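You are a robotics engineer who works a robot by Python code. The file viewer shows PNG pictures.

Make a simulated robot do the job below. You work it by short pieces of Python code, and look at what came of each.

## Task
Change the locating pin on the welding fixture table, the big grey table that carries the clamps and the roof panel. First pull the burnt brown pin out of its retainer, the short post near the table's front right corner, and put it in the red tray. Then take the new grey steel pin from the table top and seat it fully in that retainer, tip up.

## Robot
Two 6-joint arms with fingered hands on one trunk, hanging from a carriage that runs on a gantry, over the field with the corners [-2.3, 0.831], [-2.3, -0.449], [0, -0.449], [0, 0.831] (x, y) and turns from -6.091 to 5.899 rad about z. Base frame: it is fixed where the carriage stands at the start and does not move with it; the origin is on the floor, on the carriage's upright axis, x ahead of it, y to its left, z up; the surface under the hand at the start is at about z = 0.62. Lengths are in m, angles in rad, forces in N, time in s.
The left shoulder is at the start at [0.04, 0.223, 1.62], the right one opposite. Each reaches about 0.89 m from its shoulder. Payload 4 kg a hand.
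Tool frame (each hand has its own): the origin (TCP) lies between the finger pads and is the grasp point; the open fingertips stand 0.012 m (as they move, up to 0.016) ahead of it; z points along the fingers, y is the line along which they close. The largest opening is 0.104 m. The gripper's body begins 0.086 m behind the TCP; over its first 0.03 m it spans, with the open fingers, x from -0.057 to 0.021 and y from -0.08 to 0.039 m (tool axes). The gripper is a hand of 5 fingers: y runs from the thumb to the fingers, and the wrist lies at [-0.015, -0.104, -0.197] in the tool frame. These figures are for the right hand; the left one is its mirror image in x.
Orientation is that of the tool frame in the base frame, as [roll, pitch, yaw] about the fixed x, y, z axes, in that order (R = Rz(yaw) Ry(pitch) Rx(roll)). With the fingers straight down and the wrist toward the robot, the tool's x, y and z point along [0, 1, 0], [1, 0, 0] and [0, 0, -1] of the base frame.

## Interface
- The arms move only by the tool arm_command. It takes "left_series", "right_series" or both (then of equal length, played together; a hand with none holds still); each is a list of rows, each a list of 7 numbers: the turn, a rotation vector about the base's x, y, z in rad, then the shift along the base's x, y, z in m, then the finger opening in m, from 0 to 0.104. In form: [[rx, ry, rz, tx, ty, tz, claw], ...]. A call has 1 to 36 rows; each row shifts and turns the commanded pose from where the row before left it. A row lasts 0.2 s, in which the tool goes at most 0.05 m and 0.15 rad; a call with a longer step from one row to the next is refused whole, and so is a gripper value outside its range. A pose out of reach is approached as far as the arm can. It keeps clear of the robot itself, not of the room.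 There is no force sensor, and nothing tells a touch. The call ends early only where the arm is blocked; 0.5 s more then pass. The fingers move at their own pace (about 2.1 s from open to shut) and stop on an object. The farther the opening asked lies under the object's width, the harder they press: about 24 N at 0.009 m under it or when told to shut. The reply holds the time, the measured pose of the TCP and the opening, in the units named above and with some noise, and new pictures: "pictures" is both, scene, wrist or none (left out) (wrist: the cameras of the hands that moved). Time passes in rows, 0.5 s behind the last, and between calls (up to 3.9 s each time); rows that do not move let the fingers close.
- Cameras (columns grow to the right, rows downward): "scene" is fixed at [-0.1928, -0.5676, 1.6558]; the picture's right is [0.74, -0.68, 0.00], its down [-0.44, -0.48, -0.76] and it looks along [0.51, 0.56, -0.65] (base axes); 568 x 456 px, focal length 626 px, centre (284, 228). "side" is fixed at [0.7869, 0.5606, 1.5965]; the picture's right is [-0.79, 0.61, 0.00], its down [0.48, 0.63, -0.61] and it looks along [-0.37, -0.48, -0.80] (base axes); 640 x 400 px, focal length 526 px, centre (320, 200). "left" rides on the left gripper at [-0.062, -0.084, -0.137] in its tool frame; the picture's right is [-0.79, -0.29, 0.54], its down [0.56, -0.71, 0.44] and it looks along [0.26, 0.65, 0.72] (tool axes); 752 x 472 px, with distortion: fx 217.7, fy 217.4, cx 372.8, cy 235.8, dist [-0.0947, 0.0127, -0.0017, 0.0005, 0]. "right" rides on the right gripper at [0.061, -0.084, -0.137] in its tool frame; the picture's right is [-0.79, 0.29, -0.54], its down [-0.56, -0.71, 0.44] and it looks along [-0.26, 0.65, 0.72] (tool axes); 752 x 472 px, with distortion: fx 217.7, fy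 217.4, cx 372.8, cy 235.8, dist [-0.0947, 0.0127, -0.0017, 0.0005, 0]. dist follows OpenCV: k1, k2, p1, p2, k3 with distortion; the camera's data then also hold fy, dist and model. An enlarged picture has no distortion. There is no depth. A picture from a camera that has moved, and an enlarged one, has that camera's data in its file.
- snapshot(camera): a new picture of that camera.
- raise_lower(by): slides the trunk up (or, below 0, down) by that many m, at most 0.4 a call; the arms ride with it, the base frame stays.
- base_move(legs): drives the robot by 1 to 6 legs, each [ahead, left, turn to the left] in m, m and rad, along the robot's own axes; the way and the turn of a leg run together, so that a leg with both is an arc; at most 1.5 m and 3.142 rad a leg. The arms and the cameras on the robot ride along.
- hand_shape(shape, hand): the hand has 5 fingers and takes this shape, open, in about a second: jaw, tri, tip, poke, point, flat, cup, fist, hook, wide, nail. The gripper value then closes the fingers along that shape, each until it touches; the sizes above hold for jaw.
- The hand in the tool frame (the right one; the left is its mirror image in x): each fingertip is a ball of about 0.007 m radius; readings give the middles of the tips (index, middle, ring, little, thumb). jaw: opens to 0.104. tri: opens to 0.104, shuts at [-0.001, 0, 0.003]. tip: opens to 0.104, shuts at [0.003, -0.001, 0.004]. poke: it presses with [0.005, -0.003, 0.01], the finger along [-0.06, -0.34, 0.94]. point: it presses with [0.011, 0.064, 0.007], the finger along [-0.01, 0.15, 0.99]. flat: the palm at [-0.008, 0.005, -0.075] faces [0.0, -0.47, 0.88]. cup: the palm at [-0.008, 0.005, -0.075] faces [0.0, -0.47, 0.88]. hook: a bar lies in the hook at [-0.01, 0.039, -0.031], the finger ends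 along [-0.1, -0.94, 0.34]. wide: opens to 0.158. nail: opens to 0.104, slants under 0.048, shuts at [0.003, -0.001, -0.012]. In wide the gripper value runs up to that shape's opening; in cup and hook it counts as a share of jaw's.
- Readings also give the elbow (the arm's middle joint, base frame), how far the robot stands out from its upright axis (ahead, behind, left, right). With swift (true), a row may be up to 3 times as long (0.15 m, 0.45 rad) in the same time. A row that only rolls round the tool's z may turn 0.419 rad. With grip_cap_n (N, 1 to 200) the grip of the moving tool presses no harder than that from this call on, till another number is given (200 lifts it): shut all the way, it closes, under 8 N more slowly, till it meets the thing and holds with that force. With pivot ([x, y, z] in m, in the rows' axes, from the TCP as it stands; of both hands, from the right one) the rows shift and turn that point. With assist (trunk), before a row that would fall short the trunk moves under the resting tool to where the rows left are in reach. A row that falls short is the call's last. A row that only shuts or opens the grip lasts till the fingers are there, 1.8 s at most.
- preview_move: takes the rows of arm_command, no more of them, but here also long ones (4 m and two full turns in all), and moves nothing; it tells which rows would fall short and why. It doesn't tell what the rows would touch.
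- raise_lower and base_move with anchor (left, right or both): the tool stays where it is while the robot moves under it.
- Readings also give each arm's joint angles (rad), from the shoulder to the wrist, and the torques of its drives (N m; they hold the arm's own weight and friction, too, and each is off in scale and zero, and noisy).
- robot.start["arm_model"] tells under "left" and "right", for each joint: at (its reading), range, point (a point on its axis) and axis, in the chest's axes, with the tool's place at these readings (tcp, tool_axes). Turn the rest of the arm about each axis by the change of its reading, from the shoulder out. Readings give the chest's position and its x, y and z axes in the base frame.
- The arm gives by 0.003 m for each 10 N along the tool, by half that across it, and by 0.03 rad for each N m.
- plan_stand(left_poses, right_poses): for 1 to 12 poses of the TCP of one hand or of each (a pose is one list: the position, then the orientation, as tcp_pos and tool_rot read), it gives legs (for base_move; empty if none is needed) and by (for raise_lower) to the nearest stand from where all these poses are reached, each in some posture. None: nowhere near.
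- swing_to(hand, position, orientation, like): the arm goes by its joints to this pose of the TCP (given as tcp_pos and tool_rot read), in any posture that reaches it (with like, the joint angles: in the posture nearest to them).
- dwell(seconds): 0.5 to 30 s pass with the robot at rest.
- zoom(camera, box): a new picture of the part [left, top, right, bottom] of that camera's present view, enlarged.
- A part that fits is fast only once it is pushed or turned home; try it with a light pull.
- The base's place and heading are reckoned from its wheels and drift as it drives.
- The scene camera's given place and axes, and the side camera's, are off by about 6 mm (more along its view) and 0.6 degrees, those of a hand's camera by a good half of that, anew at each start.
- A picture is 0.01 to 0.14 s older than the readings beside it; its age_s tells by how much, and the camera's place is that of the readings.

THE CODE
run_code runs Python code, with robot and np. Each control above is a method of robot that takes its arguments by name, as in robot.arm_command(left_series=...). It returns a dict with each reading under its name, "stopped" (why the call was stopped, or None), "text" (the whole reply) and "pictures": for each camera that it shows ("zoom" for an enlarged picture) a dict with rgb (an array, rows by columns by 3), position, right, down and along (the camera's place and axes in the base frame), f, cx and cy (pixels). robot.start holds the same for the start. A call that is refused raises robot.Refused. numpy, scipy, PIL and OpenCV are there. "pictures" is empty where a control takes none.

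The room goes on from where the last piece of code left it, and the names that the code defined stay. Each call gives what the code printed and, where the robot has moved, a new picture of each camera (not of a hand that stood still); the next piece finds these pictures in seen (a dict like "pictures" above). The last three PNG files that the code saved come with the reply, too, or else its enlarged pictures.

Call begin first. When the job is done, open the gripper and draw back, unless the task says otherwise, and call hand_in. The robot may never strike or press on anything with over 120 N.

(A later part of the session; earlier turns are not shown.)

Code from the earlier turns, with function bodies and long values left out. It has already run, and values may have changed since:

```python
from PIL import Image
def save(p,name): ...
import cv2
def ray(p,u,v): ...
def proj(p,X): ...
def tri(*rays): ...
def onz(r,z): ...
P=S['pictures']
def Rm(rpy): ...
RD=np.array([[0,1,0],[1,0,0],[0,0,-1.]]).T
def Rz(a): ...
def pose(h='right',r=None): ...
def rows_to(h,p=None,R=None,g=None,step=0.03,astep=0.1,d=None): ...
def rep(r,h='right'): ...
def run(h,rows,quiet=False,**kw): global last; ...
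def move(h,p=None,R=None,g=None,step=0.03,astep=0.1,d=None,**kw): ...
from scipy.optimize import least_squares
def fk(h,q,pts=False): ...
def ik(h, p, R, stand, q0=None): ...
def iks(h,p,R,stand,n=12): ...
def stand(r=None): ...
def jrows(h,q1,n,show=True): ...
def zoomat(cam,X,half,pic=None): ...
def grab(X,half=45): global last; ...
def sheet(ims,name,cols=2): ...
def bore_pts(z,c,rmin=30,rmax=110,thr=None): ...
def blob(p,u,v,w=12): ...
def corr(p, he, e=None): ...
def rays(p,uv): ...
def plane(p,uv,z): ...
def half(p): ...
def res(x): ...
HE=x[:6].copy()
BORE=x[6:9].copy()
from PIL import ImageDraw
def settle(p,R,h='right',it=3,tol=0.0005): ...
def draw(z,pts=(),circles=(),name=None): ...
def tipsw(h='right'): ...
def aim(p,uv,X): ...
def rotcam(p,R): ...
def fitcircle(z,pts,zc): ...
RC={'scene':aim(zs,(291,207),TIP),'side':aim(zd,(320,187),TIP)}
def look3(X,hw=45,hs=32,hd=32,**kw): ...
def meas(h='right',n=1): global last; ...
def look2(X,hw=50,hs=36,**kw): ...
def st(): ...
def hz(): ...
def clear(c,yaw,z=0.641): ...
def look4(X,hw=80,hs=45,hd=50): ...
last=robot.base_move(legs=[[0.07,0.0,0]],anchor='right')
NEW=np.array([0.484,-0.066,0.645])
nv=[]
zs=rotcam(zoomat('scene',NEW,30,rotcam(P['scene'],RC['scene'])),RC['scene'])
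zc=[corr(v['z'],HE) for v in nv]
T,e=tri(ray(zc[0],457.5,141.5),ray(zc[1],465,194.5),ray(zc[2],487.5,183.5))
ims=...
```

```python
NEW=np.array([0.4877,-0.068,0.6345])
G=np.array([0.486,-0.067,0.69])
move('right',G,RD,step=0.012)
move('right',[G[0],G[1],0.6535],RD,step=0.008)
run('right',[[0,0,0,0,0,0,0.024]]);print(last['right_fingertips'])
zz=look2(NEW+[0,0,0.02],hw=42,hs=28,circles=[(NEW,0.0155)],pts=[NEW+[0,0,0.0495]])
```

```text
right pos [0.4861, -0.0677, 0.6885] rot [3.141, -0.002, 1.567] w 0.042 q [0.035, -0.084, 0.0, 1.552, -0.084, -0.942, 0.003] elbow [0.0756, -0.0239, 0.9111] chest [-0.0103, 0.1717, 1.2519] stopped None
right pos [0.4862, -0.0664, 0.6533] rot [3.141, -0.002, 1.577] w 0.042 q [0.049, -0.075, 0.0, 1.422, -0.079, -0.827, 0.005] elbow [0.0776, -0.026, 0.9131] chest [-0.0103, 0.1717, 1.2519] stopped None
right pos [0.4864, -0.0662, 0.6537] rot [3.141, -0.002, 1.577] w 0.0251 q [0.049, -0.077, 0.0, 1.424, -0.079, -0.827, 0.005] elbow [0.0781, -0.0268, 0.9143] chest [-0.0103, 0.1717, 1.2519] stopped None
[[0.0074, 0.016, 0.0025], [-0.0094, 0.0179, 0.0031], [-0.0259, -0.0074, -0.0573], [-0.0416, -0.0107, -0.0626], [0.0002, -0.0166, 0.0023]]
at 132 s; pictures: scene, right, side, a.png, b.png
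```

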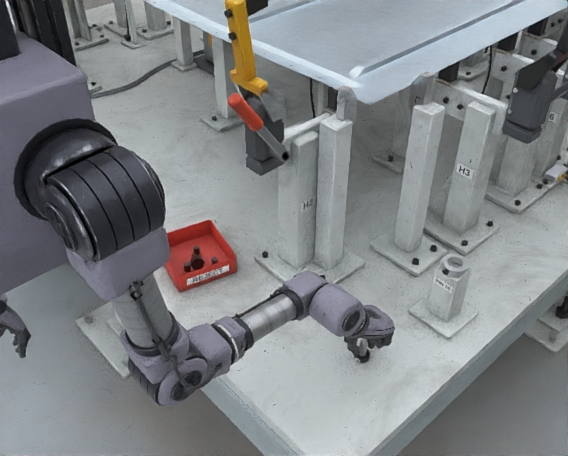

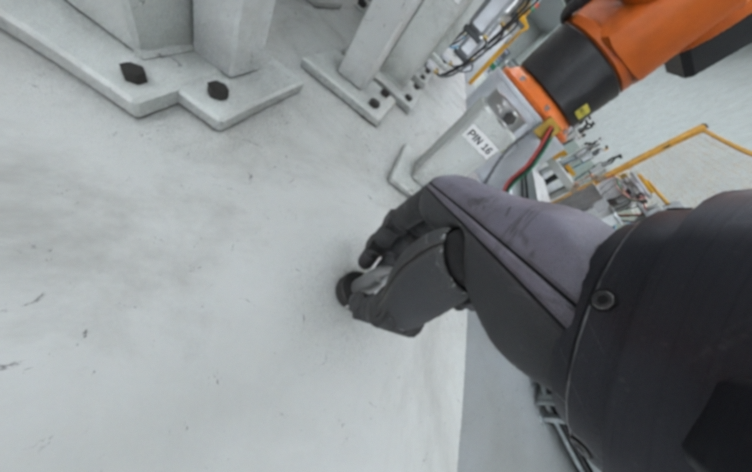

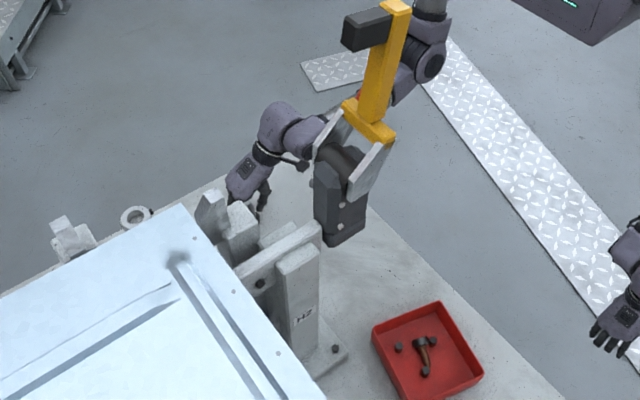

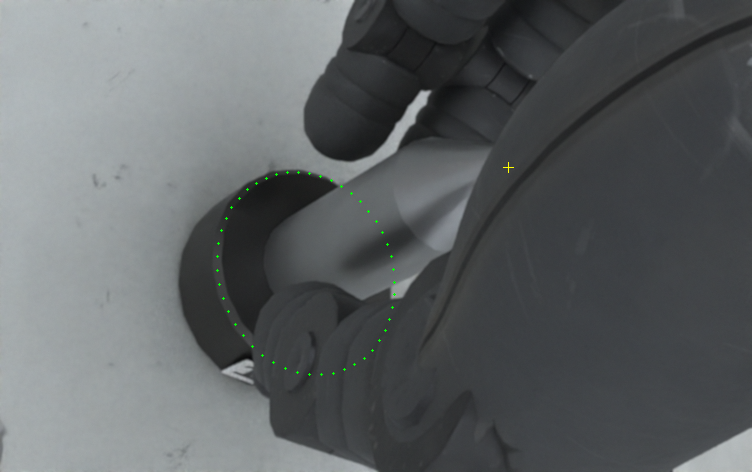

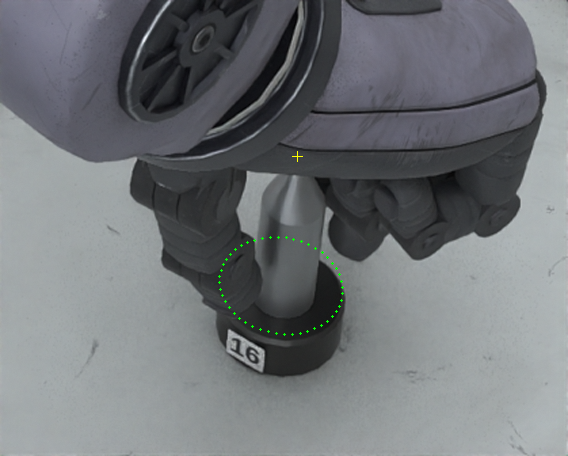

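```python
BOX=[315,245,425,315]
h0=hz();PRE=pose()
run('right',[[0,0,0,0,0,0,0.0]]*3,quiet=True,grip_cap_n=7.5);st();print(last['right_fingertips'])
last=robot.dwell(seconds=2);st();print(last['right_fingertips']);h1=hz()
run('right',[[0,0,0,0,0,0.0015,0.0]]*4,quiet=True);st();print(last['right_fingertips']);h2=hz()
last=robot.dwell(seconds=5);st();print(last['right_fingertips']);h3=hz()
sheet([h['rgb'] for h in (h0,h1,h2,h3)],'a.png')
zs=rotcam(zoomat('scene',NEW+[0,0,0.02],28,rotcam(P['scene'],RC['scene'])),RC['scene']);save(zs,'b.png')
```

```text
[0.4864, -0.0662, 0.6536] [3.141, 0.001, 1.578] 0.0091 [9.61, -4.06, -0.7, 8.71, -0.77, 0.75, 0.26] None
[[0.0058, 0.01, 0.0036], [-0.0096, 0.0108, 0.0046], [-0.0264, -0.007, -0.0597], [-0.0421, -0.0101, -0.0651], [-0.0006, -0.0137, 0.0033]]
[0.4866, -0.0661, 0.6537] [3.14, 0.001, 1.578] 0.008 [9.11, -3.97, -0.75, 8.68, -0.76, 0.71, 0.26] None
[[0.006, 0.0097, 0.004], [-0.0096, 0.0108, 0.0046], [-0.0271, -0.0052, -0.0641], [-0.0418, -0.0081, -0.0689], [-0.0006, -0.0137, 0.0033]]
[0.4863, -0.0668, 0.6585] [-3.141, -0.002, 1.575] 0.008 [10.39, -3.55, -0.79, 9.56, -0.73, 0.88, 0.24] None
[[0.006, 0.0097, 0.004], [-0.0096, 0.0108, 0.0046], [-0.0271, -0.0052, -0.0641], [-0.0418, -0.0081, -0.0689], [-0.0006, -0.0137, 0.0033]]
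[0.4865, -0.067, 0.6586] [-3.141, -0.002, 1.575] 0.0071 [10.06, -4.01, -0.8, 9.51, -0.82, 0.97, 0.26] None
[[0.006, 0.0097, 0.004], [-0.0096, 0.0108, 0.0046], [-0.0277, -0.0042, -0.0654], [-0.0423, -0.0065, -0.0713], [-0.0006, -0.0137, 0.0033]]
at 142 s; pictures: scene, right, side, a.png, b.png
```

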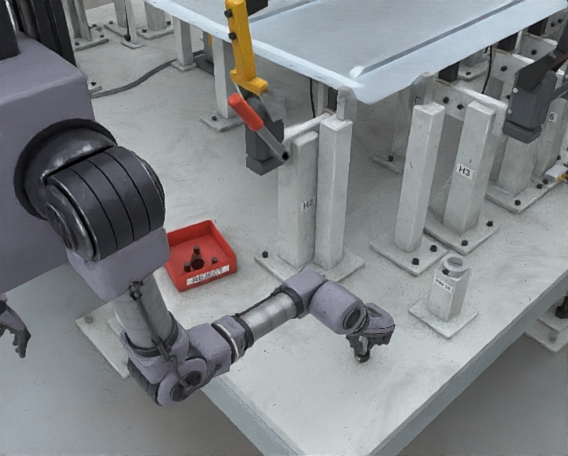

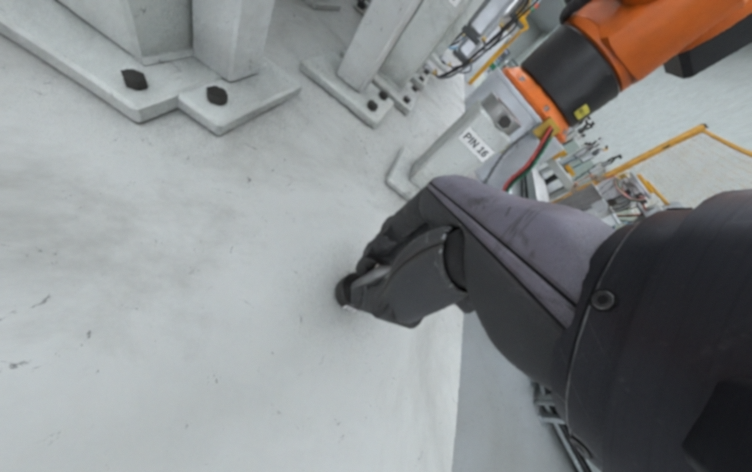

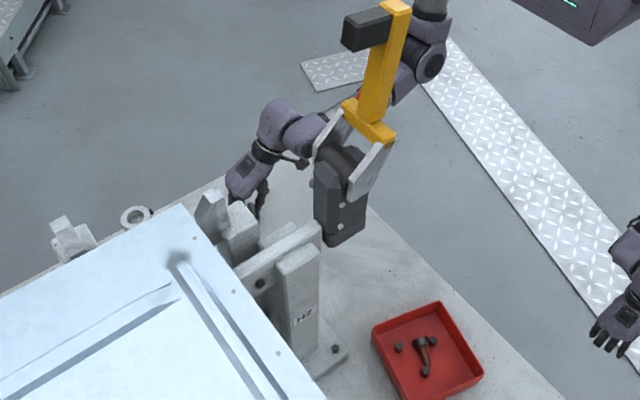

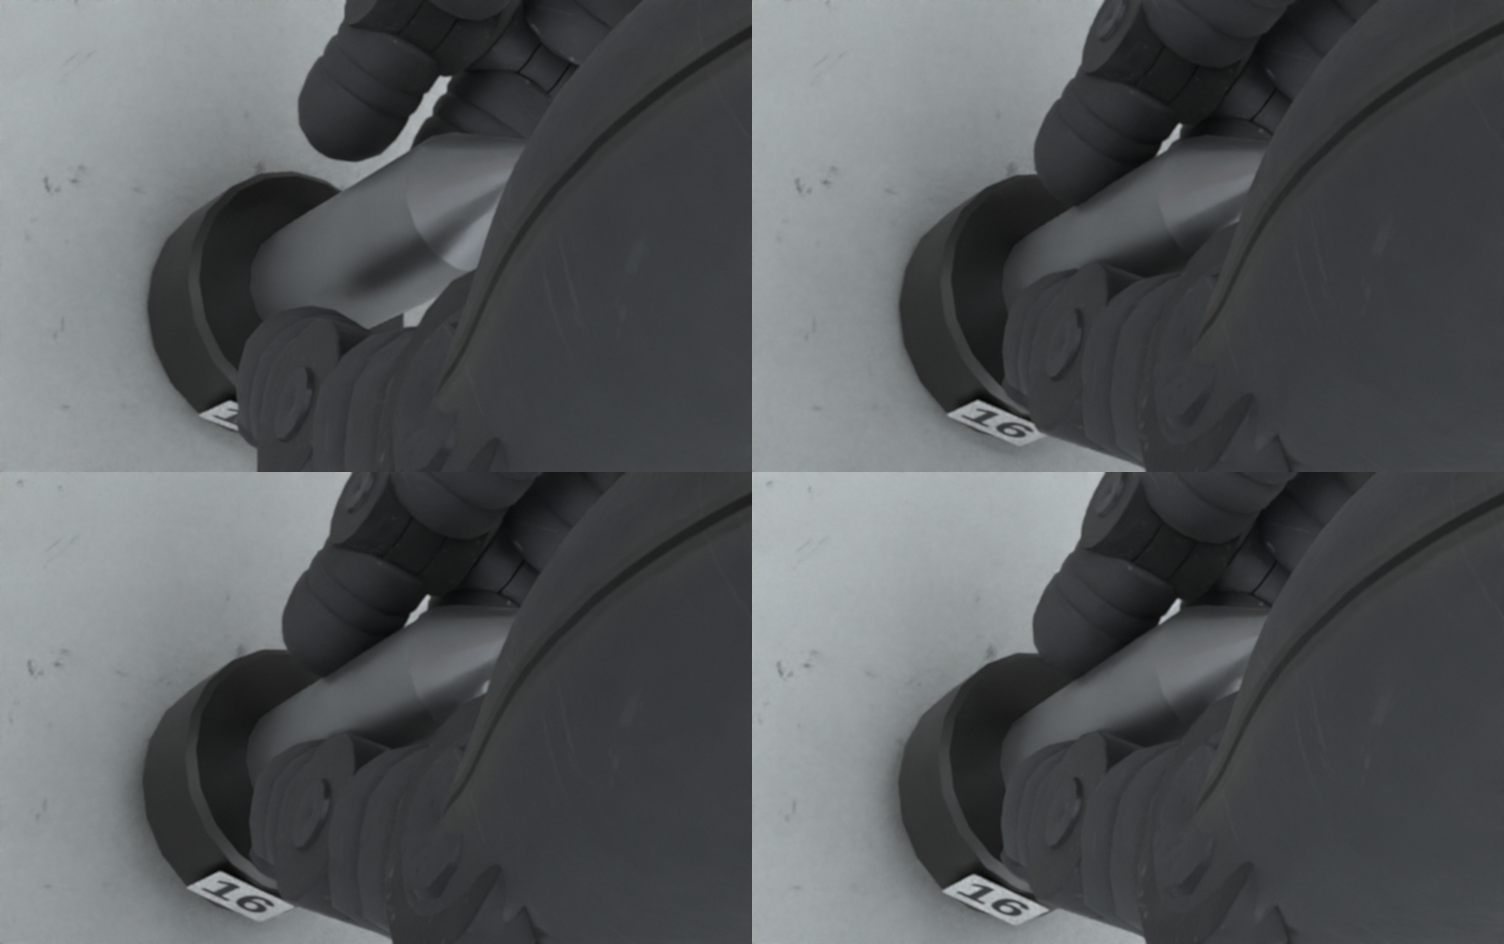

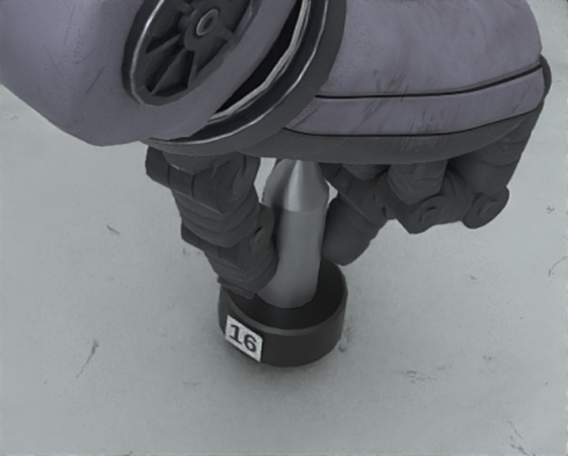

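```python
def track(ha,hb,boxes={'base':(150,215,215,330),'label':(195,395,300,455),'cone':(395,135,480,230),'index':(280,110,360,190)}):
    ga=ha['rgb'].mean(2).astype(np.float32);gb=hb['rgb'].mean(2).astype(np.float32);o={}
    for k,(l,t,r,b) in boxes.items():
        m=25;L=max(l-m,0);T_=max(t-m,0)
        c=cv2.matchTemplate(gb[T_:b+m,L:r+m],ga[t:b,l:r],cv2.TM_CCOEFF_NORMED);j,i=np.unravel_index(c.argmax(),c.shape)
        o[k]=(int(i+L-l),int(j+T_-t),round(float(c.max()),2))
    return o
print(track(h2,h3))
last=robot.dwell(seconds=10);st();h4=hz();print(track(h3,h4),last['right_fingertips'])
run('right',[[0,0,0,0,0,0.002,0.0]],quiet=True)
run('right',[[0,0,0,0.015,0,0,0.0]]*3,quiet=True);st();h5=hz();print(track(h3,h5))
run('right',[[0,0,0,-0.02,0,0,0.0]]*2,quiet=True);st();h6=hz();print(track(h3,h6))
run('right',[[0,0,0,0.015,-0.008,0,0.0]]*4,quiet=True);st();h7=hz();print(track(h3,h7),last['right_fingertips'])
sheet([h['rgb'] for h in (h4,h5,h6,h7)],'a.png')
```

```text
{'base': (2, 6, 0.99), 'label': (3, 3, 0.99), 'cone': (1, -1, 0.96), 'index': (-1, 3, 0.99)}
[0.4865, -0.067, 0.6586] [-3.141, -0.002, 1.575] 0.007 [10.06, -4.06, -0.7, 9.46, -0.83, 0.97, 0.25] None
{'base': (-3, 1, 0.99), 'label': (-2, 3, 0.98), 'cone': (-2, 4, 0.97), 'index': (0, 2, 0.99)} [[0.006, 0.0097, 0.004], [-0.0096, 0.0108, 0.0046], [-0.0277, -0.0042, -0.0654], [-0.0431, -0.0071, -0.07], [-0.0006, -0.0137, 0.0033]]
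[0.5305, -0.0671, 0.6631] [3.141, -0.003, 1.577] 0.007 [11.69, -3.89, -0.72, 9.63, -0.87, 1.05, 0.31] None
{'base': (-2, -5, 0.99), 'label': (-1, 0, 0.98), 'cone': (-7, 11, 0.93), 'index': (1, 1, 0.99)}
[0.491, -0.0671, 0.6619] [3.142, -0.001, 1.577] 0.0071 [10.72, -3.66, -0.76, 9.59, -0.74, 0.89, 0.22] None
{'base': (-1, -6, 0.99), 'label': (0, 0, 0.97), 'cone': (-6, 9, 0.93), 'index': (1, 1, 0.98)}
[0.5502, -0.0999, 0.6617] [3.141, -0.003, 1.578] 0.0071 [13.95, -2.23, -0.74, 9.41, -0.82, 1.07, 0.3] None
{'base': (-2, -5, 0.99), 'label': (-1, 0, 0.98), 'cone': (-7, 11, 0.93), 'index': (1, 1, 0.99)} [[0.006, 0.0097, 0.004], [-0.0096, 0.0108, 0.0046], [-0.0277, -0.0042, -0.0654], [-0.043, -0.0067, -0.0709], [-0.0006, -0.0137, 0.0033]]
at 156 s; pictures: scene, right, side, a.png
```

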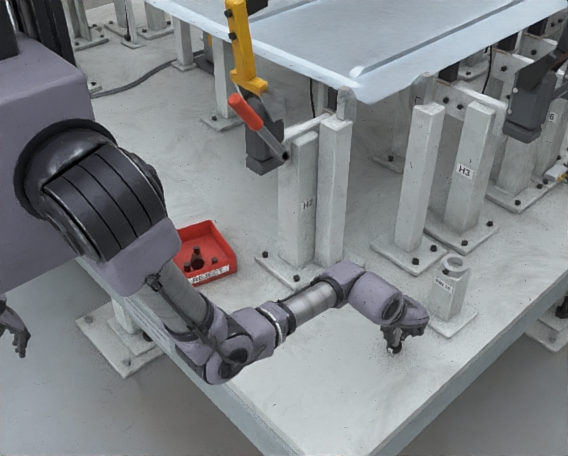

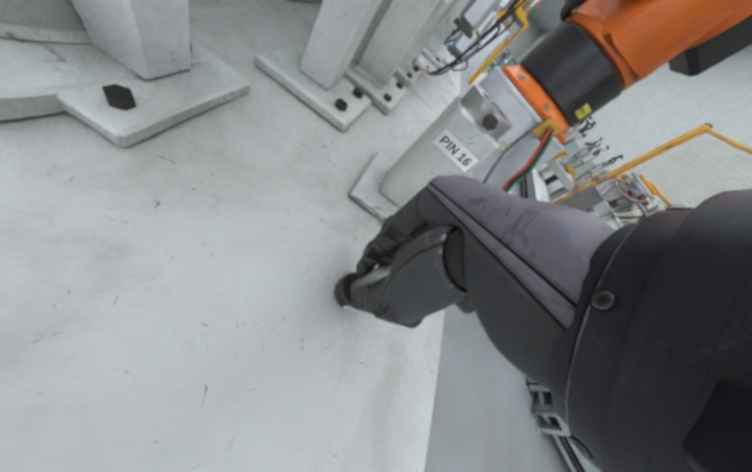

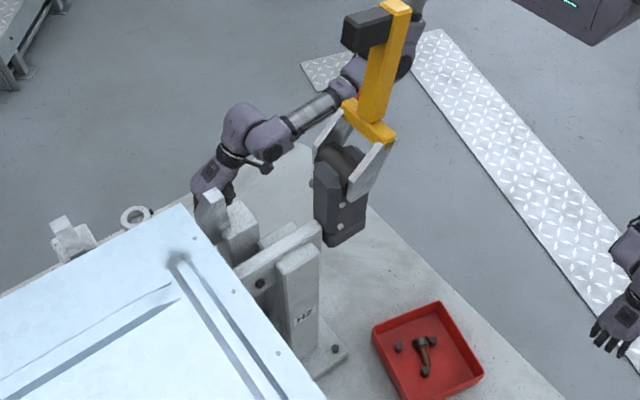

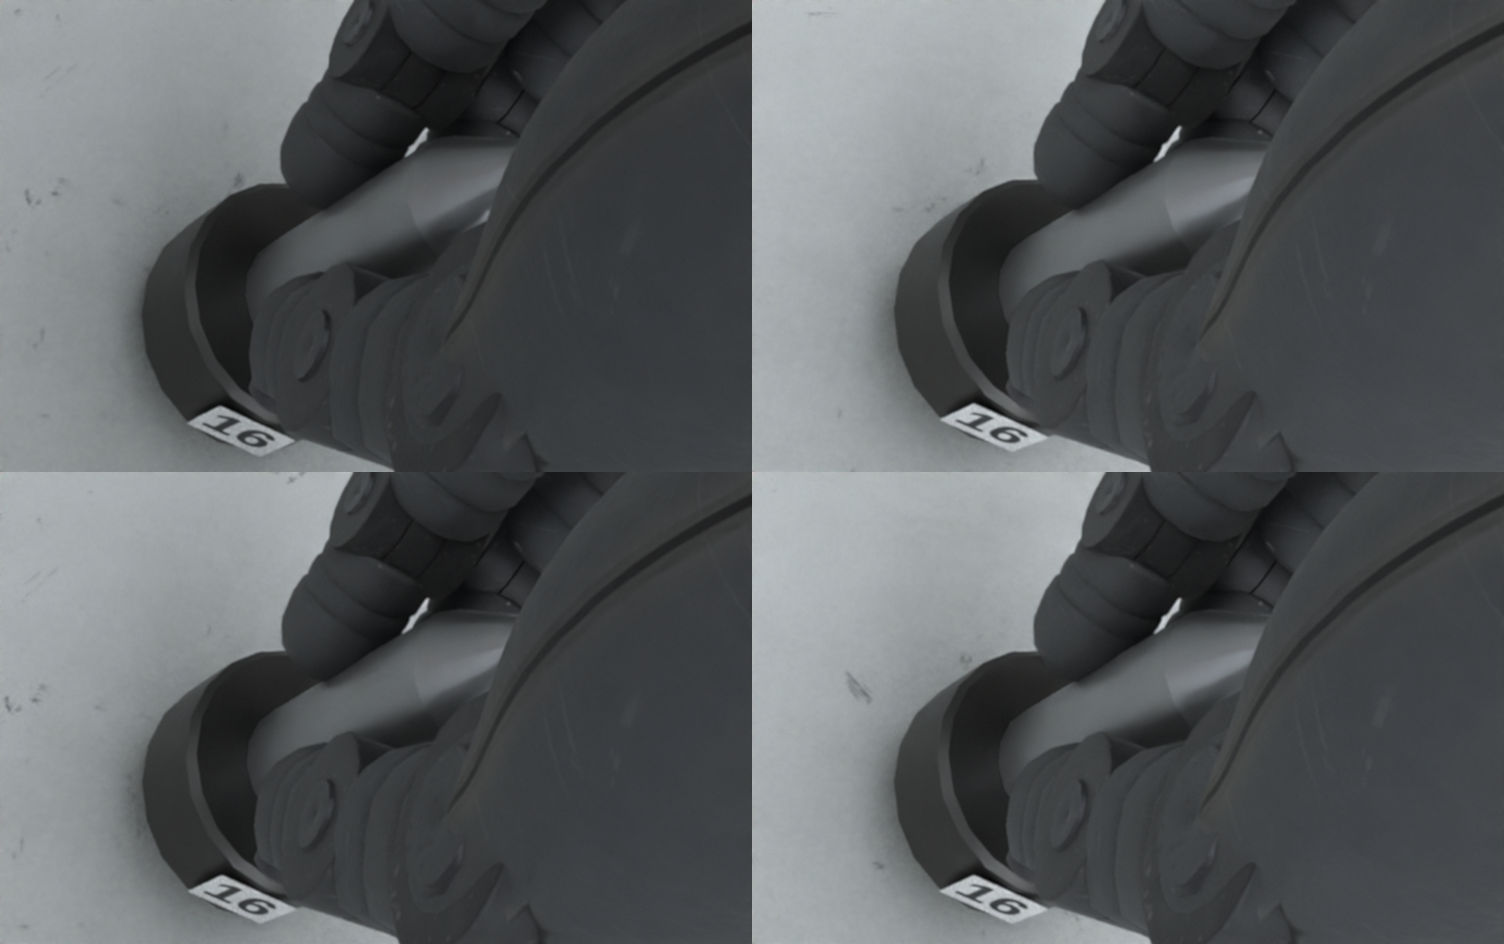

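```python
def smooth(d,n,g=0.0):
    s_=np.linspace(0,1,n+1);w=np.diff(0.5-0.5*np.cos(np.pi*s_))
    return [list(map(float,[0,0,0,*(np.array(d)*k),g])) for k in w]
run('right',smooth([0.03,-0.005,0.06],10),quiet=True);st();print(track(h7,hz()))
run('right',smooth([0.02,0,0.11],16),quiet=True);st();print(track(h7,hz()))
run('right',smooth([0.06,-0.003,0.0],10),quiet=True);st();h8=hz();print(track(h7,h8),last['right_fingertips'])
zz=look3((BORE+pose()[0])/2,hw=60,hs=40,hd=36,circles=[(BORE,0.0165)])
```

```text
[0.5805, -0.1033, 0.7225] [3.14, -0.001, 1.577] 0.0071 [14.43, -2.83, -0.73, 9.52, -0.84, 0.99, 0.28] None
{'base': (-2, 0, 0.98), 'label': (-7, -5, 0.88), 'cone': (1, -2, 0.96), 'index': (1, -2, 0.97)}
[0.6008, -0.1035, 0.8324] [3.14, -0.003, 1.577] 0.0083 [16.08, -1.92, -0.81, 9.51, -0.7, 0.95, 0.27] None
{'base': (0, 1, 0.99), 'label': (-3, -1, 0.89), 'cone': (1, -2, 0.97), 'index': (0, 0, 0.99)}
[0.6613, -0.1075, 0.8316] [-3.141, 0.0, 1.576] 0.0083 [18.85, -2.64, -0.73, 9.22, -0.84, 1.05, 0.3] None
{'base': (0, -1, 0.97), 'label': (-3, -1, 0.9), 'cone': (1, -2, 0.96), 'index': (0, 0, 0.99)} [[0.006, 0.0097, 0.004], [-0.0096, 0.0108, 0.0046], [-0.0277, -0.0042, -0.0654], [-0.043, -0.0067, -0.0709], [0.0007, -0.0133, 0.0036]]
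at 164 s; pictures: scene, right, side, a.png, b.png, c.png
```

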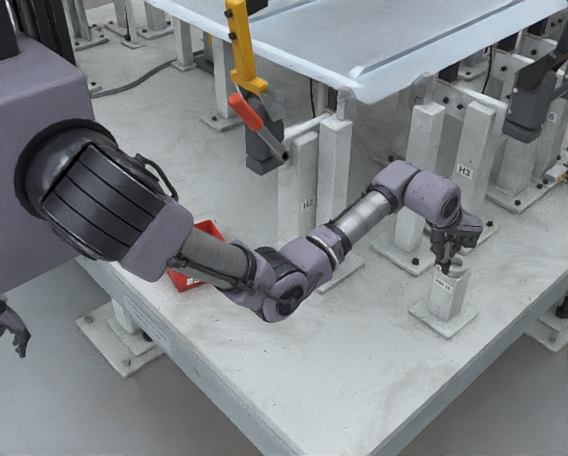

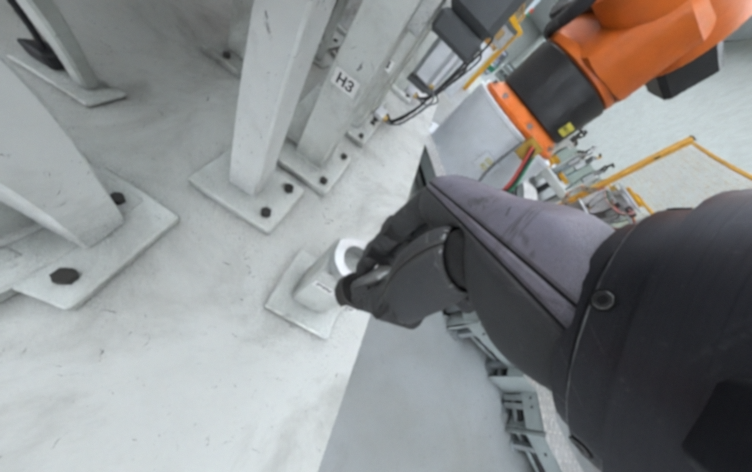

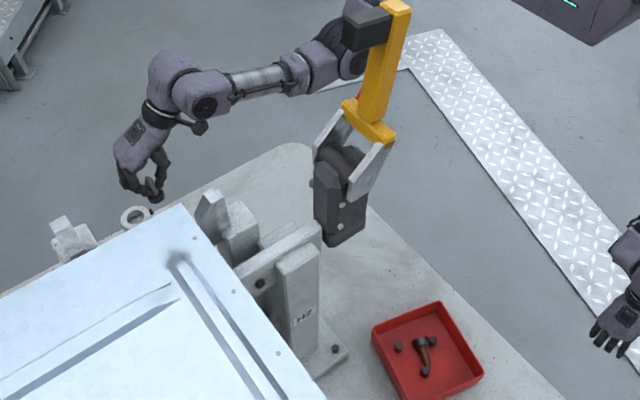

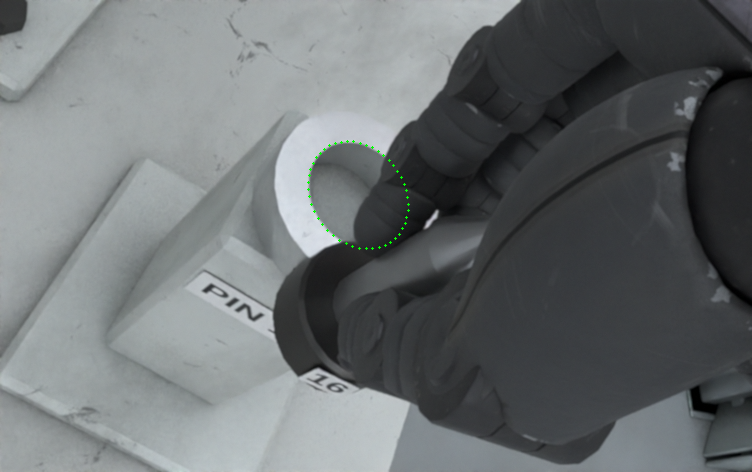

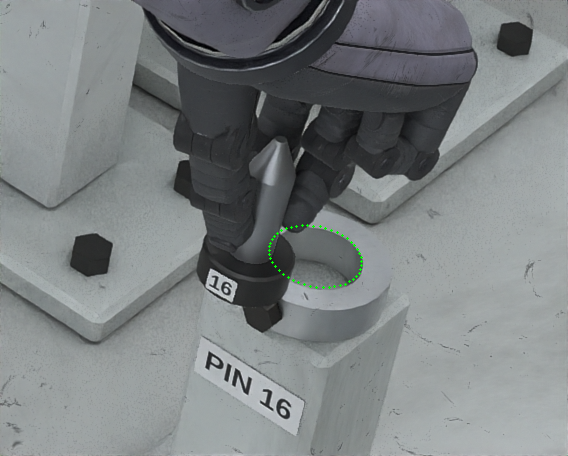

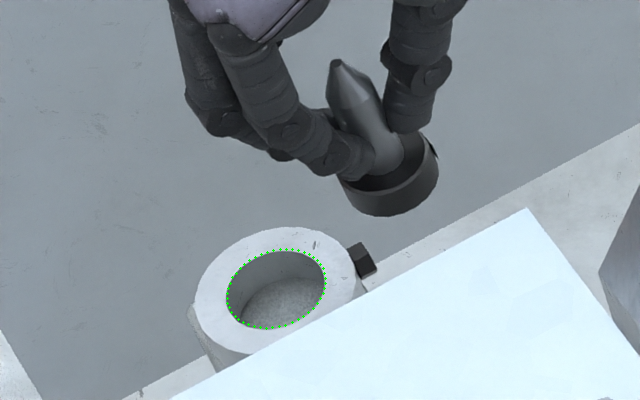

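```python
print('tip',tri(ray(zz[1],280,140),ray(zz[2],335,62)),pose()[0])
p0=pose()[0]
run('right',smooth([0.7098-p0[0],-0.1068-p0[1],0],9),quiet=True);st()
run('right',smooth([0,0,-0.011],4),quiet=True);st();print(track(h7,hz()))
zz=look3(BORE+[0,0,0.03],hw=40,hs=26,hd=28)
```

```text
tip (array([ 0.6638, -0.1097,  0.8604]), [0.0006, 0.0006]) [ 0.6613 -0.1075  0.8316]
[0.71, -0.1063, 0.8319] [3.141, -0.003, 1.576] 0.0082 [20.64, -3.08, -0.74, 9.63, -0.85, 1.03, 0.3] None
[0.7094, -0.1057, 0.8209] [3.141, -0.003, 1.576] 0.0082 [20.89, -3.1, -0.68, 9.64, -0.82, 1.05, 0.28] None
{'base': (22, -17, 0.89), 'label': (-6, -2, 0.81), 'cone': (0, 0, 0.97), 'index': (0, 0, 0.99)}
at 167 s; pictures: scene, right, side, a.png, b.png, c.png
```

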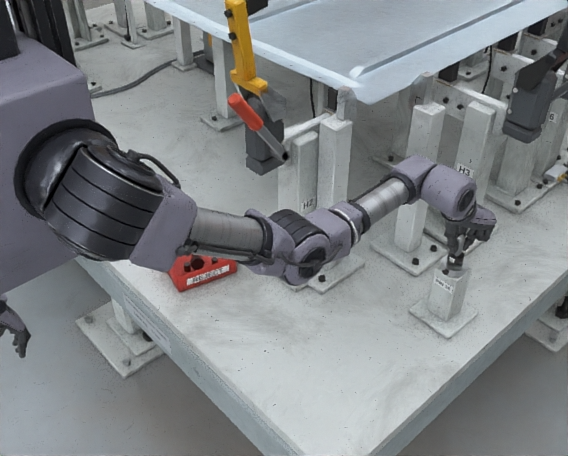

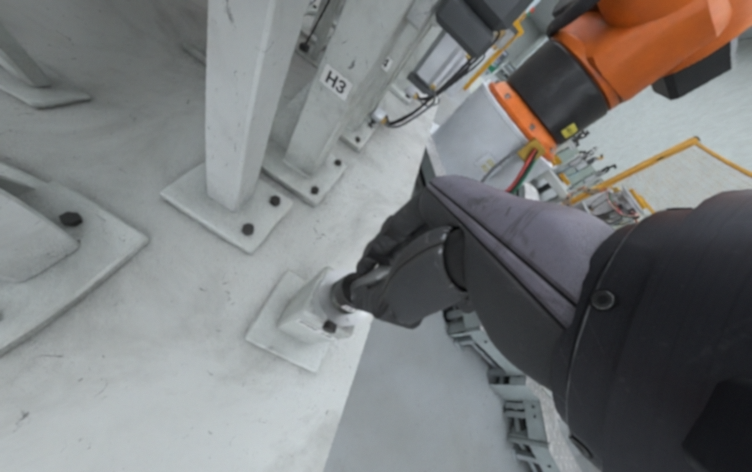

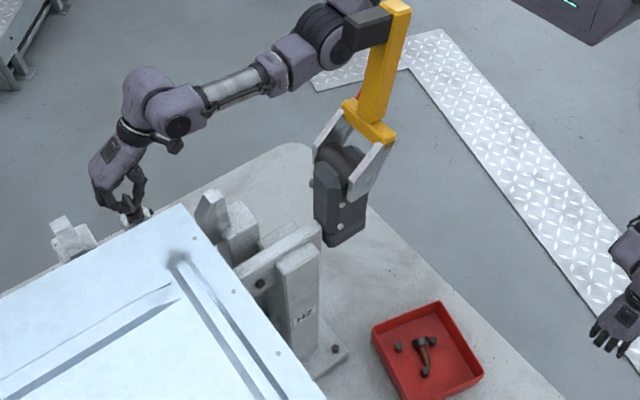

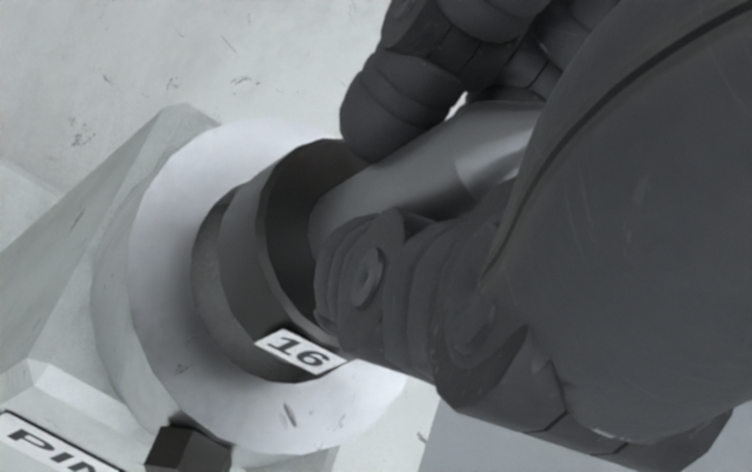

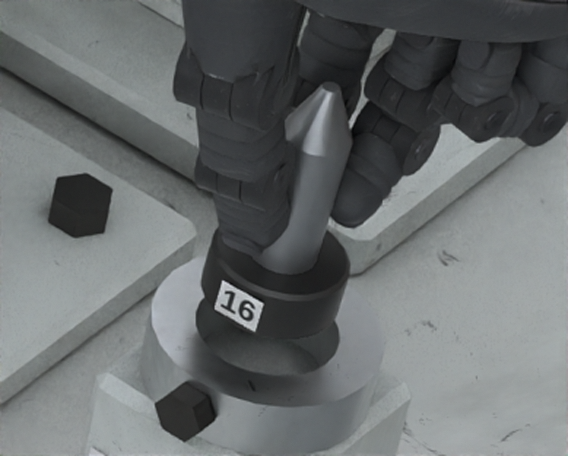

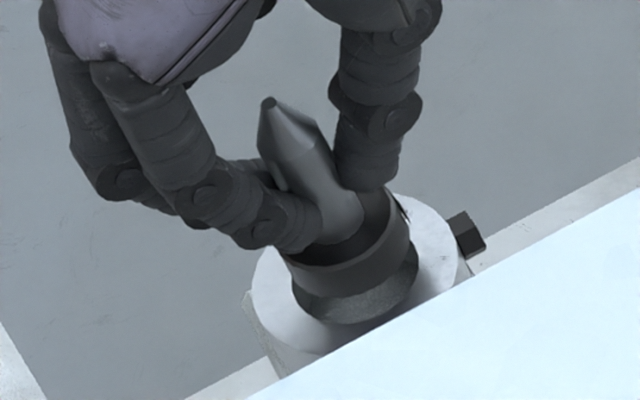

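```python
zr,zs,zd=zz
TT,e=tri(ray(zs,330.5,86.5),ray(zd,268.5,102.5));print(TT,e)
def ring(c,ax,r,n=60):
    ax=np.array(ax)/np.linalg.norm(ax);a=np.cross(ax,[0,1,0]);a/=np.linalg.norm(a);b=np.cross(ax,a)
    t=np.linspace(0,2*np.pi,n,endpoint=False);return np.array(c)+r*(np.outer(np.cos(t),a)+np.outer(np.sin(t),b))
def crop(z,X,hw,sc,rings=(),gam=0.6):
    u,v=proj(z,X);l,t=int(u-hw),int(v-hw)
    im=np.pad(z['rgb'],((200,200),(200,200),(0,0)))[t+200:t+200+2*hw,l+200:l+200+2*hw]
    im=(255*(im/255.)**gam).astype(np.uint8);im=Image.fromarray(cv2.resize(im,None,fx=sc,fy=sc,interpolation=cv2.INTER_CUBIC));d=ImageDraw.Draw(im)
    for pts,col in rings:
        for X_ in pts:
            a,b=(proj(z,X_)-[l,t])*sc;d.ellipse([a-1,b-1,a+1,b+1],fill=col)
    return np.array(im),(l,t,sc)
def overlay(zz,B,TT,name='a.png',bore=True):
    ax=(TT-B)/np.linalg.norm(TT-B)
    rg=[(ring(B+0.001*ax,ax,0.0155),(255,255,0)),(ring(B+0.013*ax,ax,0.0155),(255,0,255)),(ring(B+0.014*ax,ax,0.008,30),(0,255,255))]
    if bore: rg.append((ring(BORE,[0,0,1],0.0165),(0,255,0)))
    X=B+[0,0,0.003];o=[crop(zz[0],X,150,2,rg),crop(zz[1],X,100,3,rg),crop(zz[2],X,100,3,rg),crop(zz[0],X,150,2),crop(zz[1],X,100,3),crop(zz[2],X,100,3)]
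    sheet([k[0] for k in o],name,3);return [k[1] for k in o[:3]]
B=np.array([0.7112,-0.1072,TT[2]-0.063])
cr=overlay(zz,B,TT);print(cr)
```

```text
[ 0.7126 -0.1088  0.8489] [0.0004, 0.0004]
[(176, 108, 2), (175, 180, 3), (244, 143, 3)]
at 167 s; pictures: a.png
```

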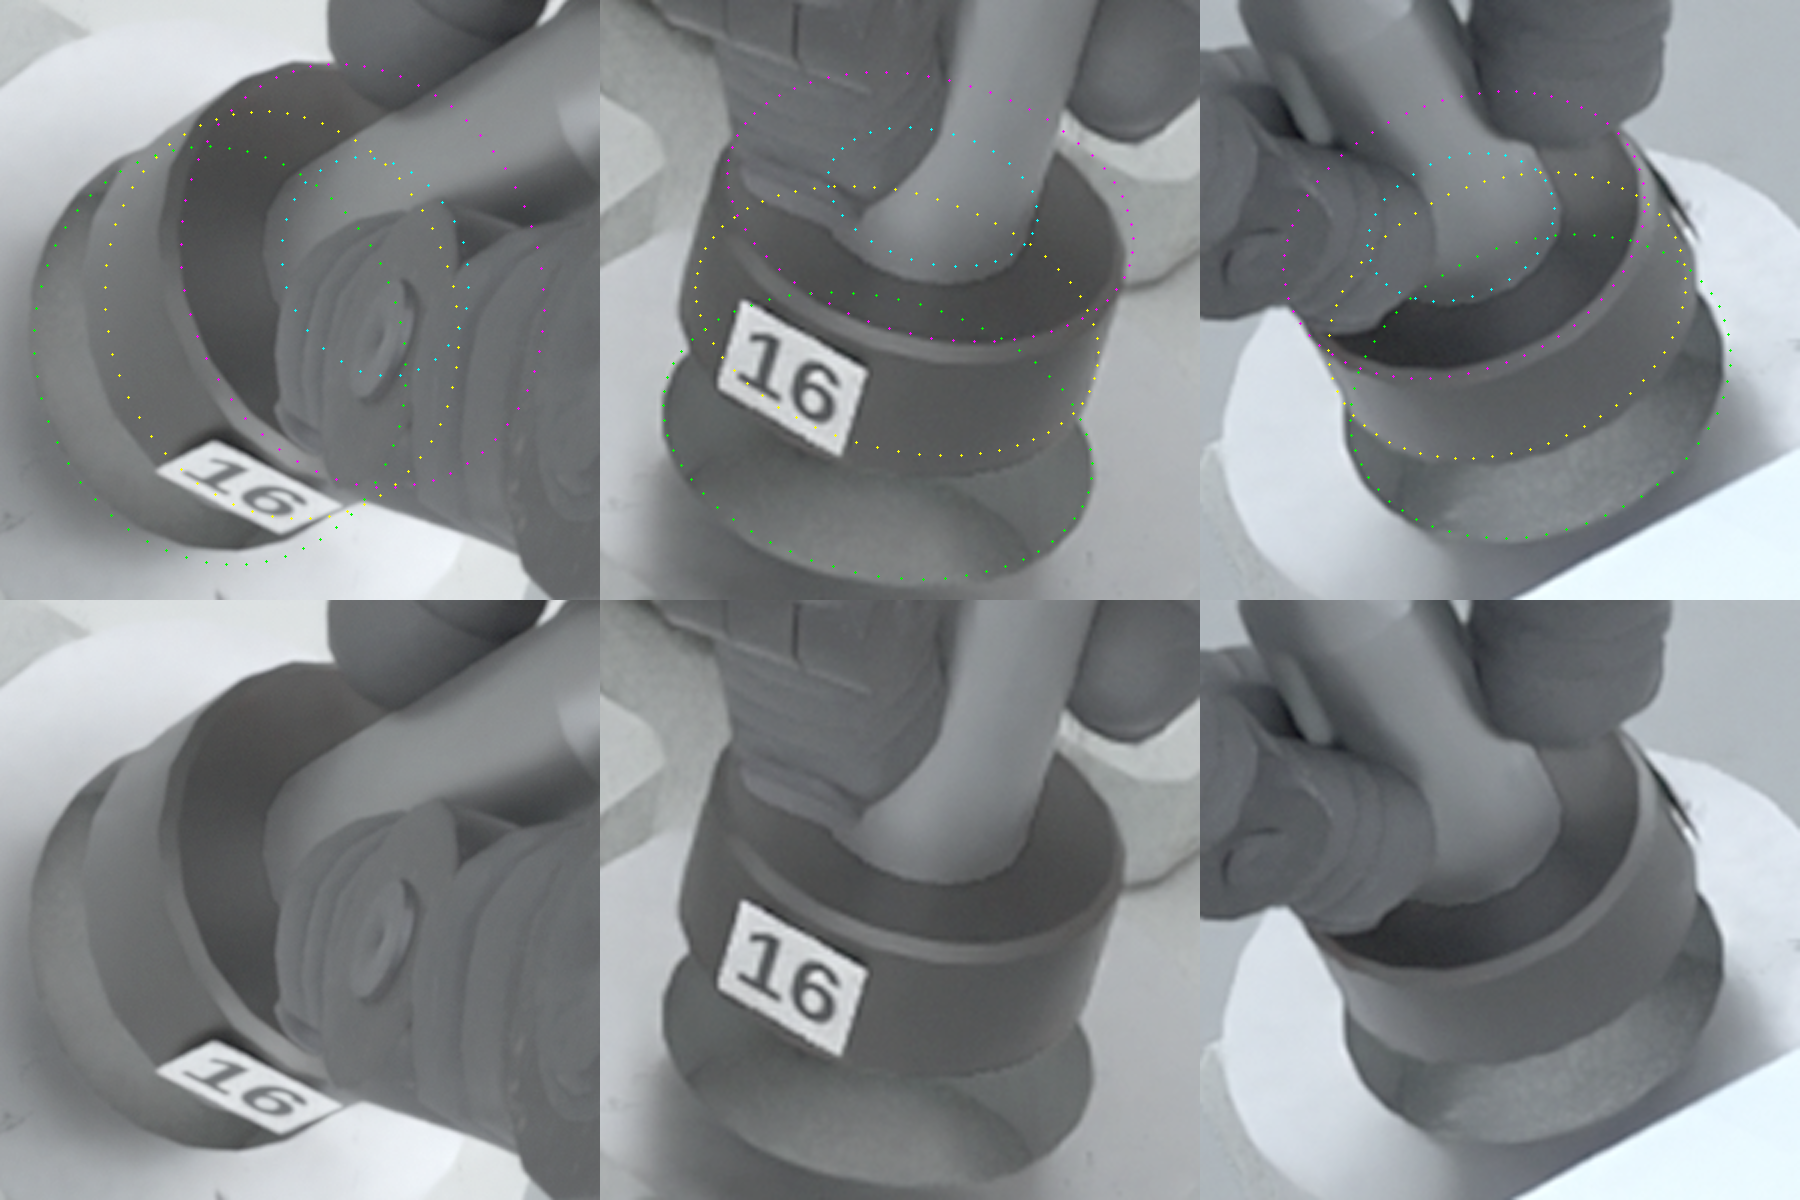

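```python
E=[dict(bore=[(32,310),(45,240),(75,190),(120,155),(40,380),(70,455),(120,510),(180,542),(240,548)],bot=[(82,290),(88,240),(105,185),(90,350),(115,405),(145,445)],top=[(161,240),(168,180),(190,115),(168,300),(190,370),(225,420)]),
dict(bore=[(664,410),(675,460),(720,512),(800,562),(900,582),(1000,573),(1070,532),(1093,475)],bot=[(680,300),(690,345),(880,472),(940,478),(1000,470),(1050,450),(1080,420)],top=[(1125,270),(1100,325),(1040,354),(970,362),(890,350),(810,322),(750,280)]),
dict(bore=[(1345,425),(1365,478),(1420,522),(1500,541),(1600,520),(1680,465),(1722,380),(1715,320)],bot=[(1345,410),(1400,450),(1470,463),(1550,448),(1620,412),(1675,355),(1696,290)],top=[(1330,355),(1380,378),(1440,383),(1510,372),(1580,335),(1635,270),(1652,200)])]
def rres(z,uv,c,ax,r):
    d=rays(z,uv);t=((c-z['position'])@ax)/(d@ax);X=z['position']+d*t[:,None]
    return np.linalg.norm(X-c,axis=1)-r
def fitpin(zz,E,cr,tips):
    def f(x):
        B=x[:3];ax=np.array([x[3],x[4],1]);ax/=np.linalg.norm(ax);L,r=x[5],x[6];o=[]
        for i,z in enumerate(zz):
            l,t,sc=cr[i];sh=x[7+2*i:9+2*i]
            for k,(c,a,rr) in dict(bore=(BORE,np.array([0,0,1.]),0.0165),bot=(B+0.001*ax,ax,r),top=(B+0.013*ax,ax,r)).items():
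                if k in E[i]:
                    uv=(np.array(E[i][k],float)-[600*i,0])/sc+[l,t]+sh;o.append(rres(z,uv,c,a,rr)/0.0003)
            if tips[i] is not None: o.append((proj(z,B+L*ax)-np.array(tips[i])-sh)/1.5)
            o.append(sh/15)
        o.append([(L-0.063)/0.002,(r-0.0155)/0.0005])
        return np.concatenate(o)
    s=least_squares(f,np.r_[BORE+[0,0,0.01],0,0,0.063,0.0155,np.zeros(6)],x_scale=[1e-3]*3+[1e-2]*2+[1e-3]*2+[1]*6)
    sd=np.sqrt(np.diag(np.linalg.inv(s.jac.T@s.jac)))
    print('B-BORE',s.x[:3]-BORE,'tilt',s.x[3:5],'L,r',s.x[5:7],'sh',s.x[7:],'sd',sd[:5],'chi',2*s.cost,len(s.fun));return s.x
xf=fitpin(zz,E,cr,[None,(330.5,86.5),(268.5,102.5)])
```

```text
B-BORE [-0.0009  0.0008  0.0099] tilt [ 0.0291 -0.022 ] L,r [0.0642 0.0159] sh [ 2.4935  8.9839 -0.2051 -1.7004  2.1493 -0.1648] sd [0.0002 0.0001 0.0002 0.0055 0.0052] chi 29.815316706345108 77
at 167 s; pictures: none, as the robot has not moved
```

```python
run('right',[[-0.0073,-0.0097,0,0.0003,-0.00027,-0.0005,0.0]]*3,quiet=True,pivot=[0.001,-0.001,-0.036]);st()
run('right',smooth([0,0,-0.0055],4),quiet=True);st();print(track(h7,hz()))
zz=look3(BORE+[0,0,0.03],hw=40,hs=26,hd=28)
B=BORE+[0,0,0.003];cr=overlay(zz,B,B+[0,0,0.064]);print(cr)
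draw(zz[1],pts=[B+[0,0,0.064]],name='b.png');draw(zz[2],pts=[B+[0,0,0.064]],name='c.png');
```

```text
[0.7089, -0.1061, 0.8197] [3.11, 0.028, 1.578] 0.0082 [21.04, -2.19, -0.7, 9.4, -0.77, 1.08, 0.24] None
[0.7097, -0.1074, 0.8154] [3.11, 0.028, 1.578] 0.0082 [19.9, -3.01, -0.75, 9.24, -0.84, 1.06, 0.28] None
{'base': (25, -19, 0.87), 'label': (-6, -2, 0.75), 'cone': (0, 0, 0.97), 'index': (0, 0, 0.98)}
[(147, 126, 2), (172, 206, 3), (251, 158, 3)]
at 169 s; pictures: scene, right, side, a.png, b.png, c.png
```

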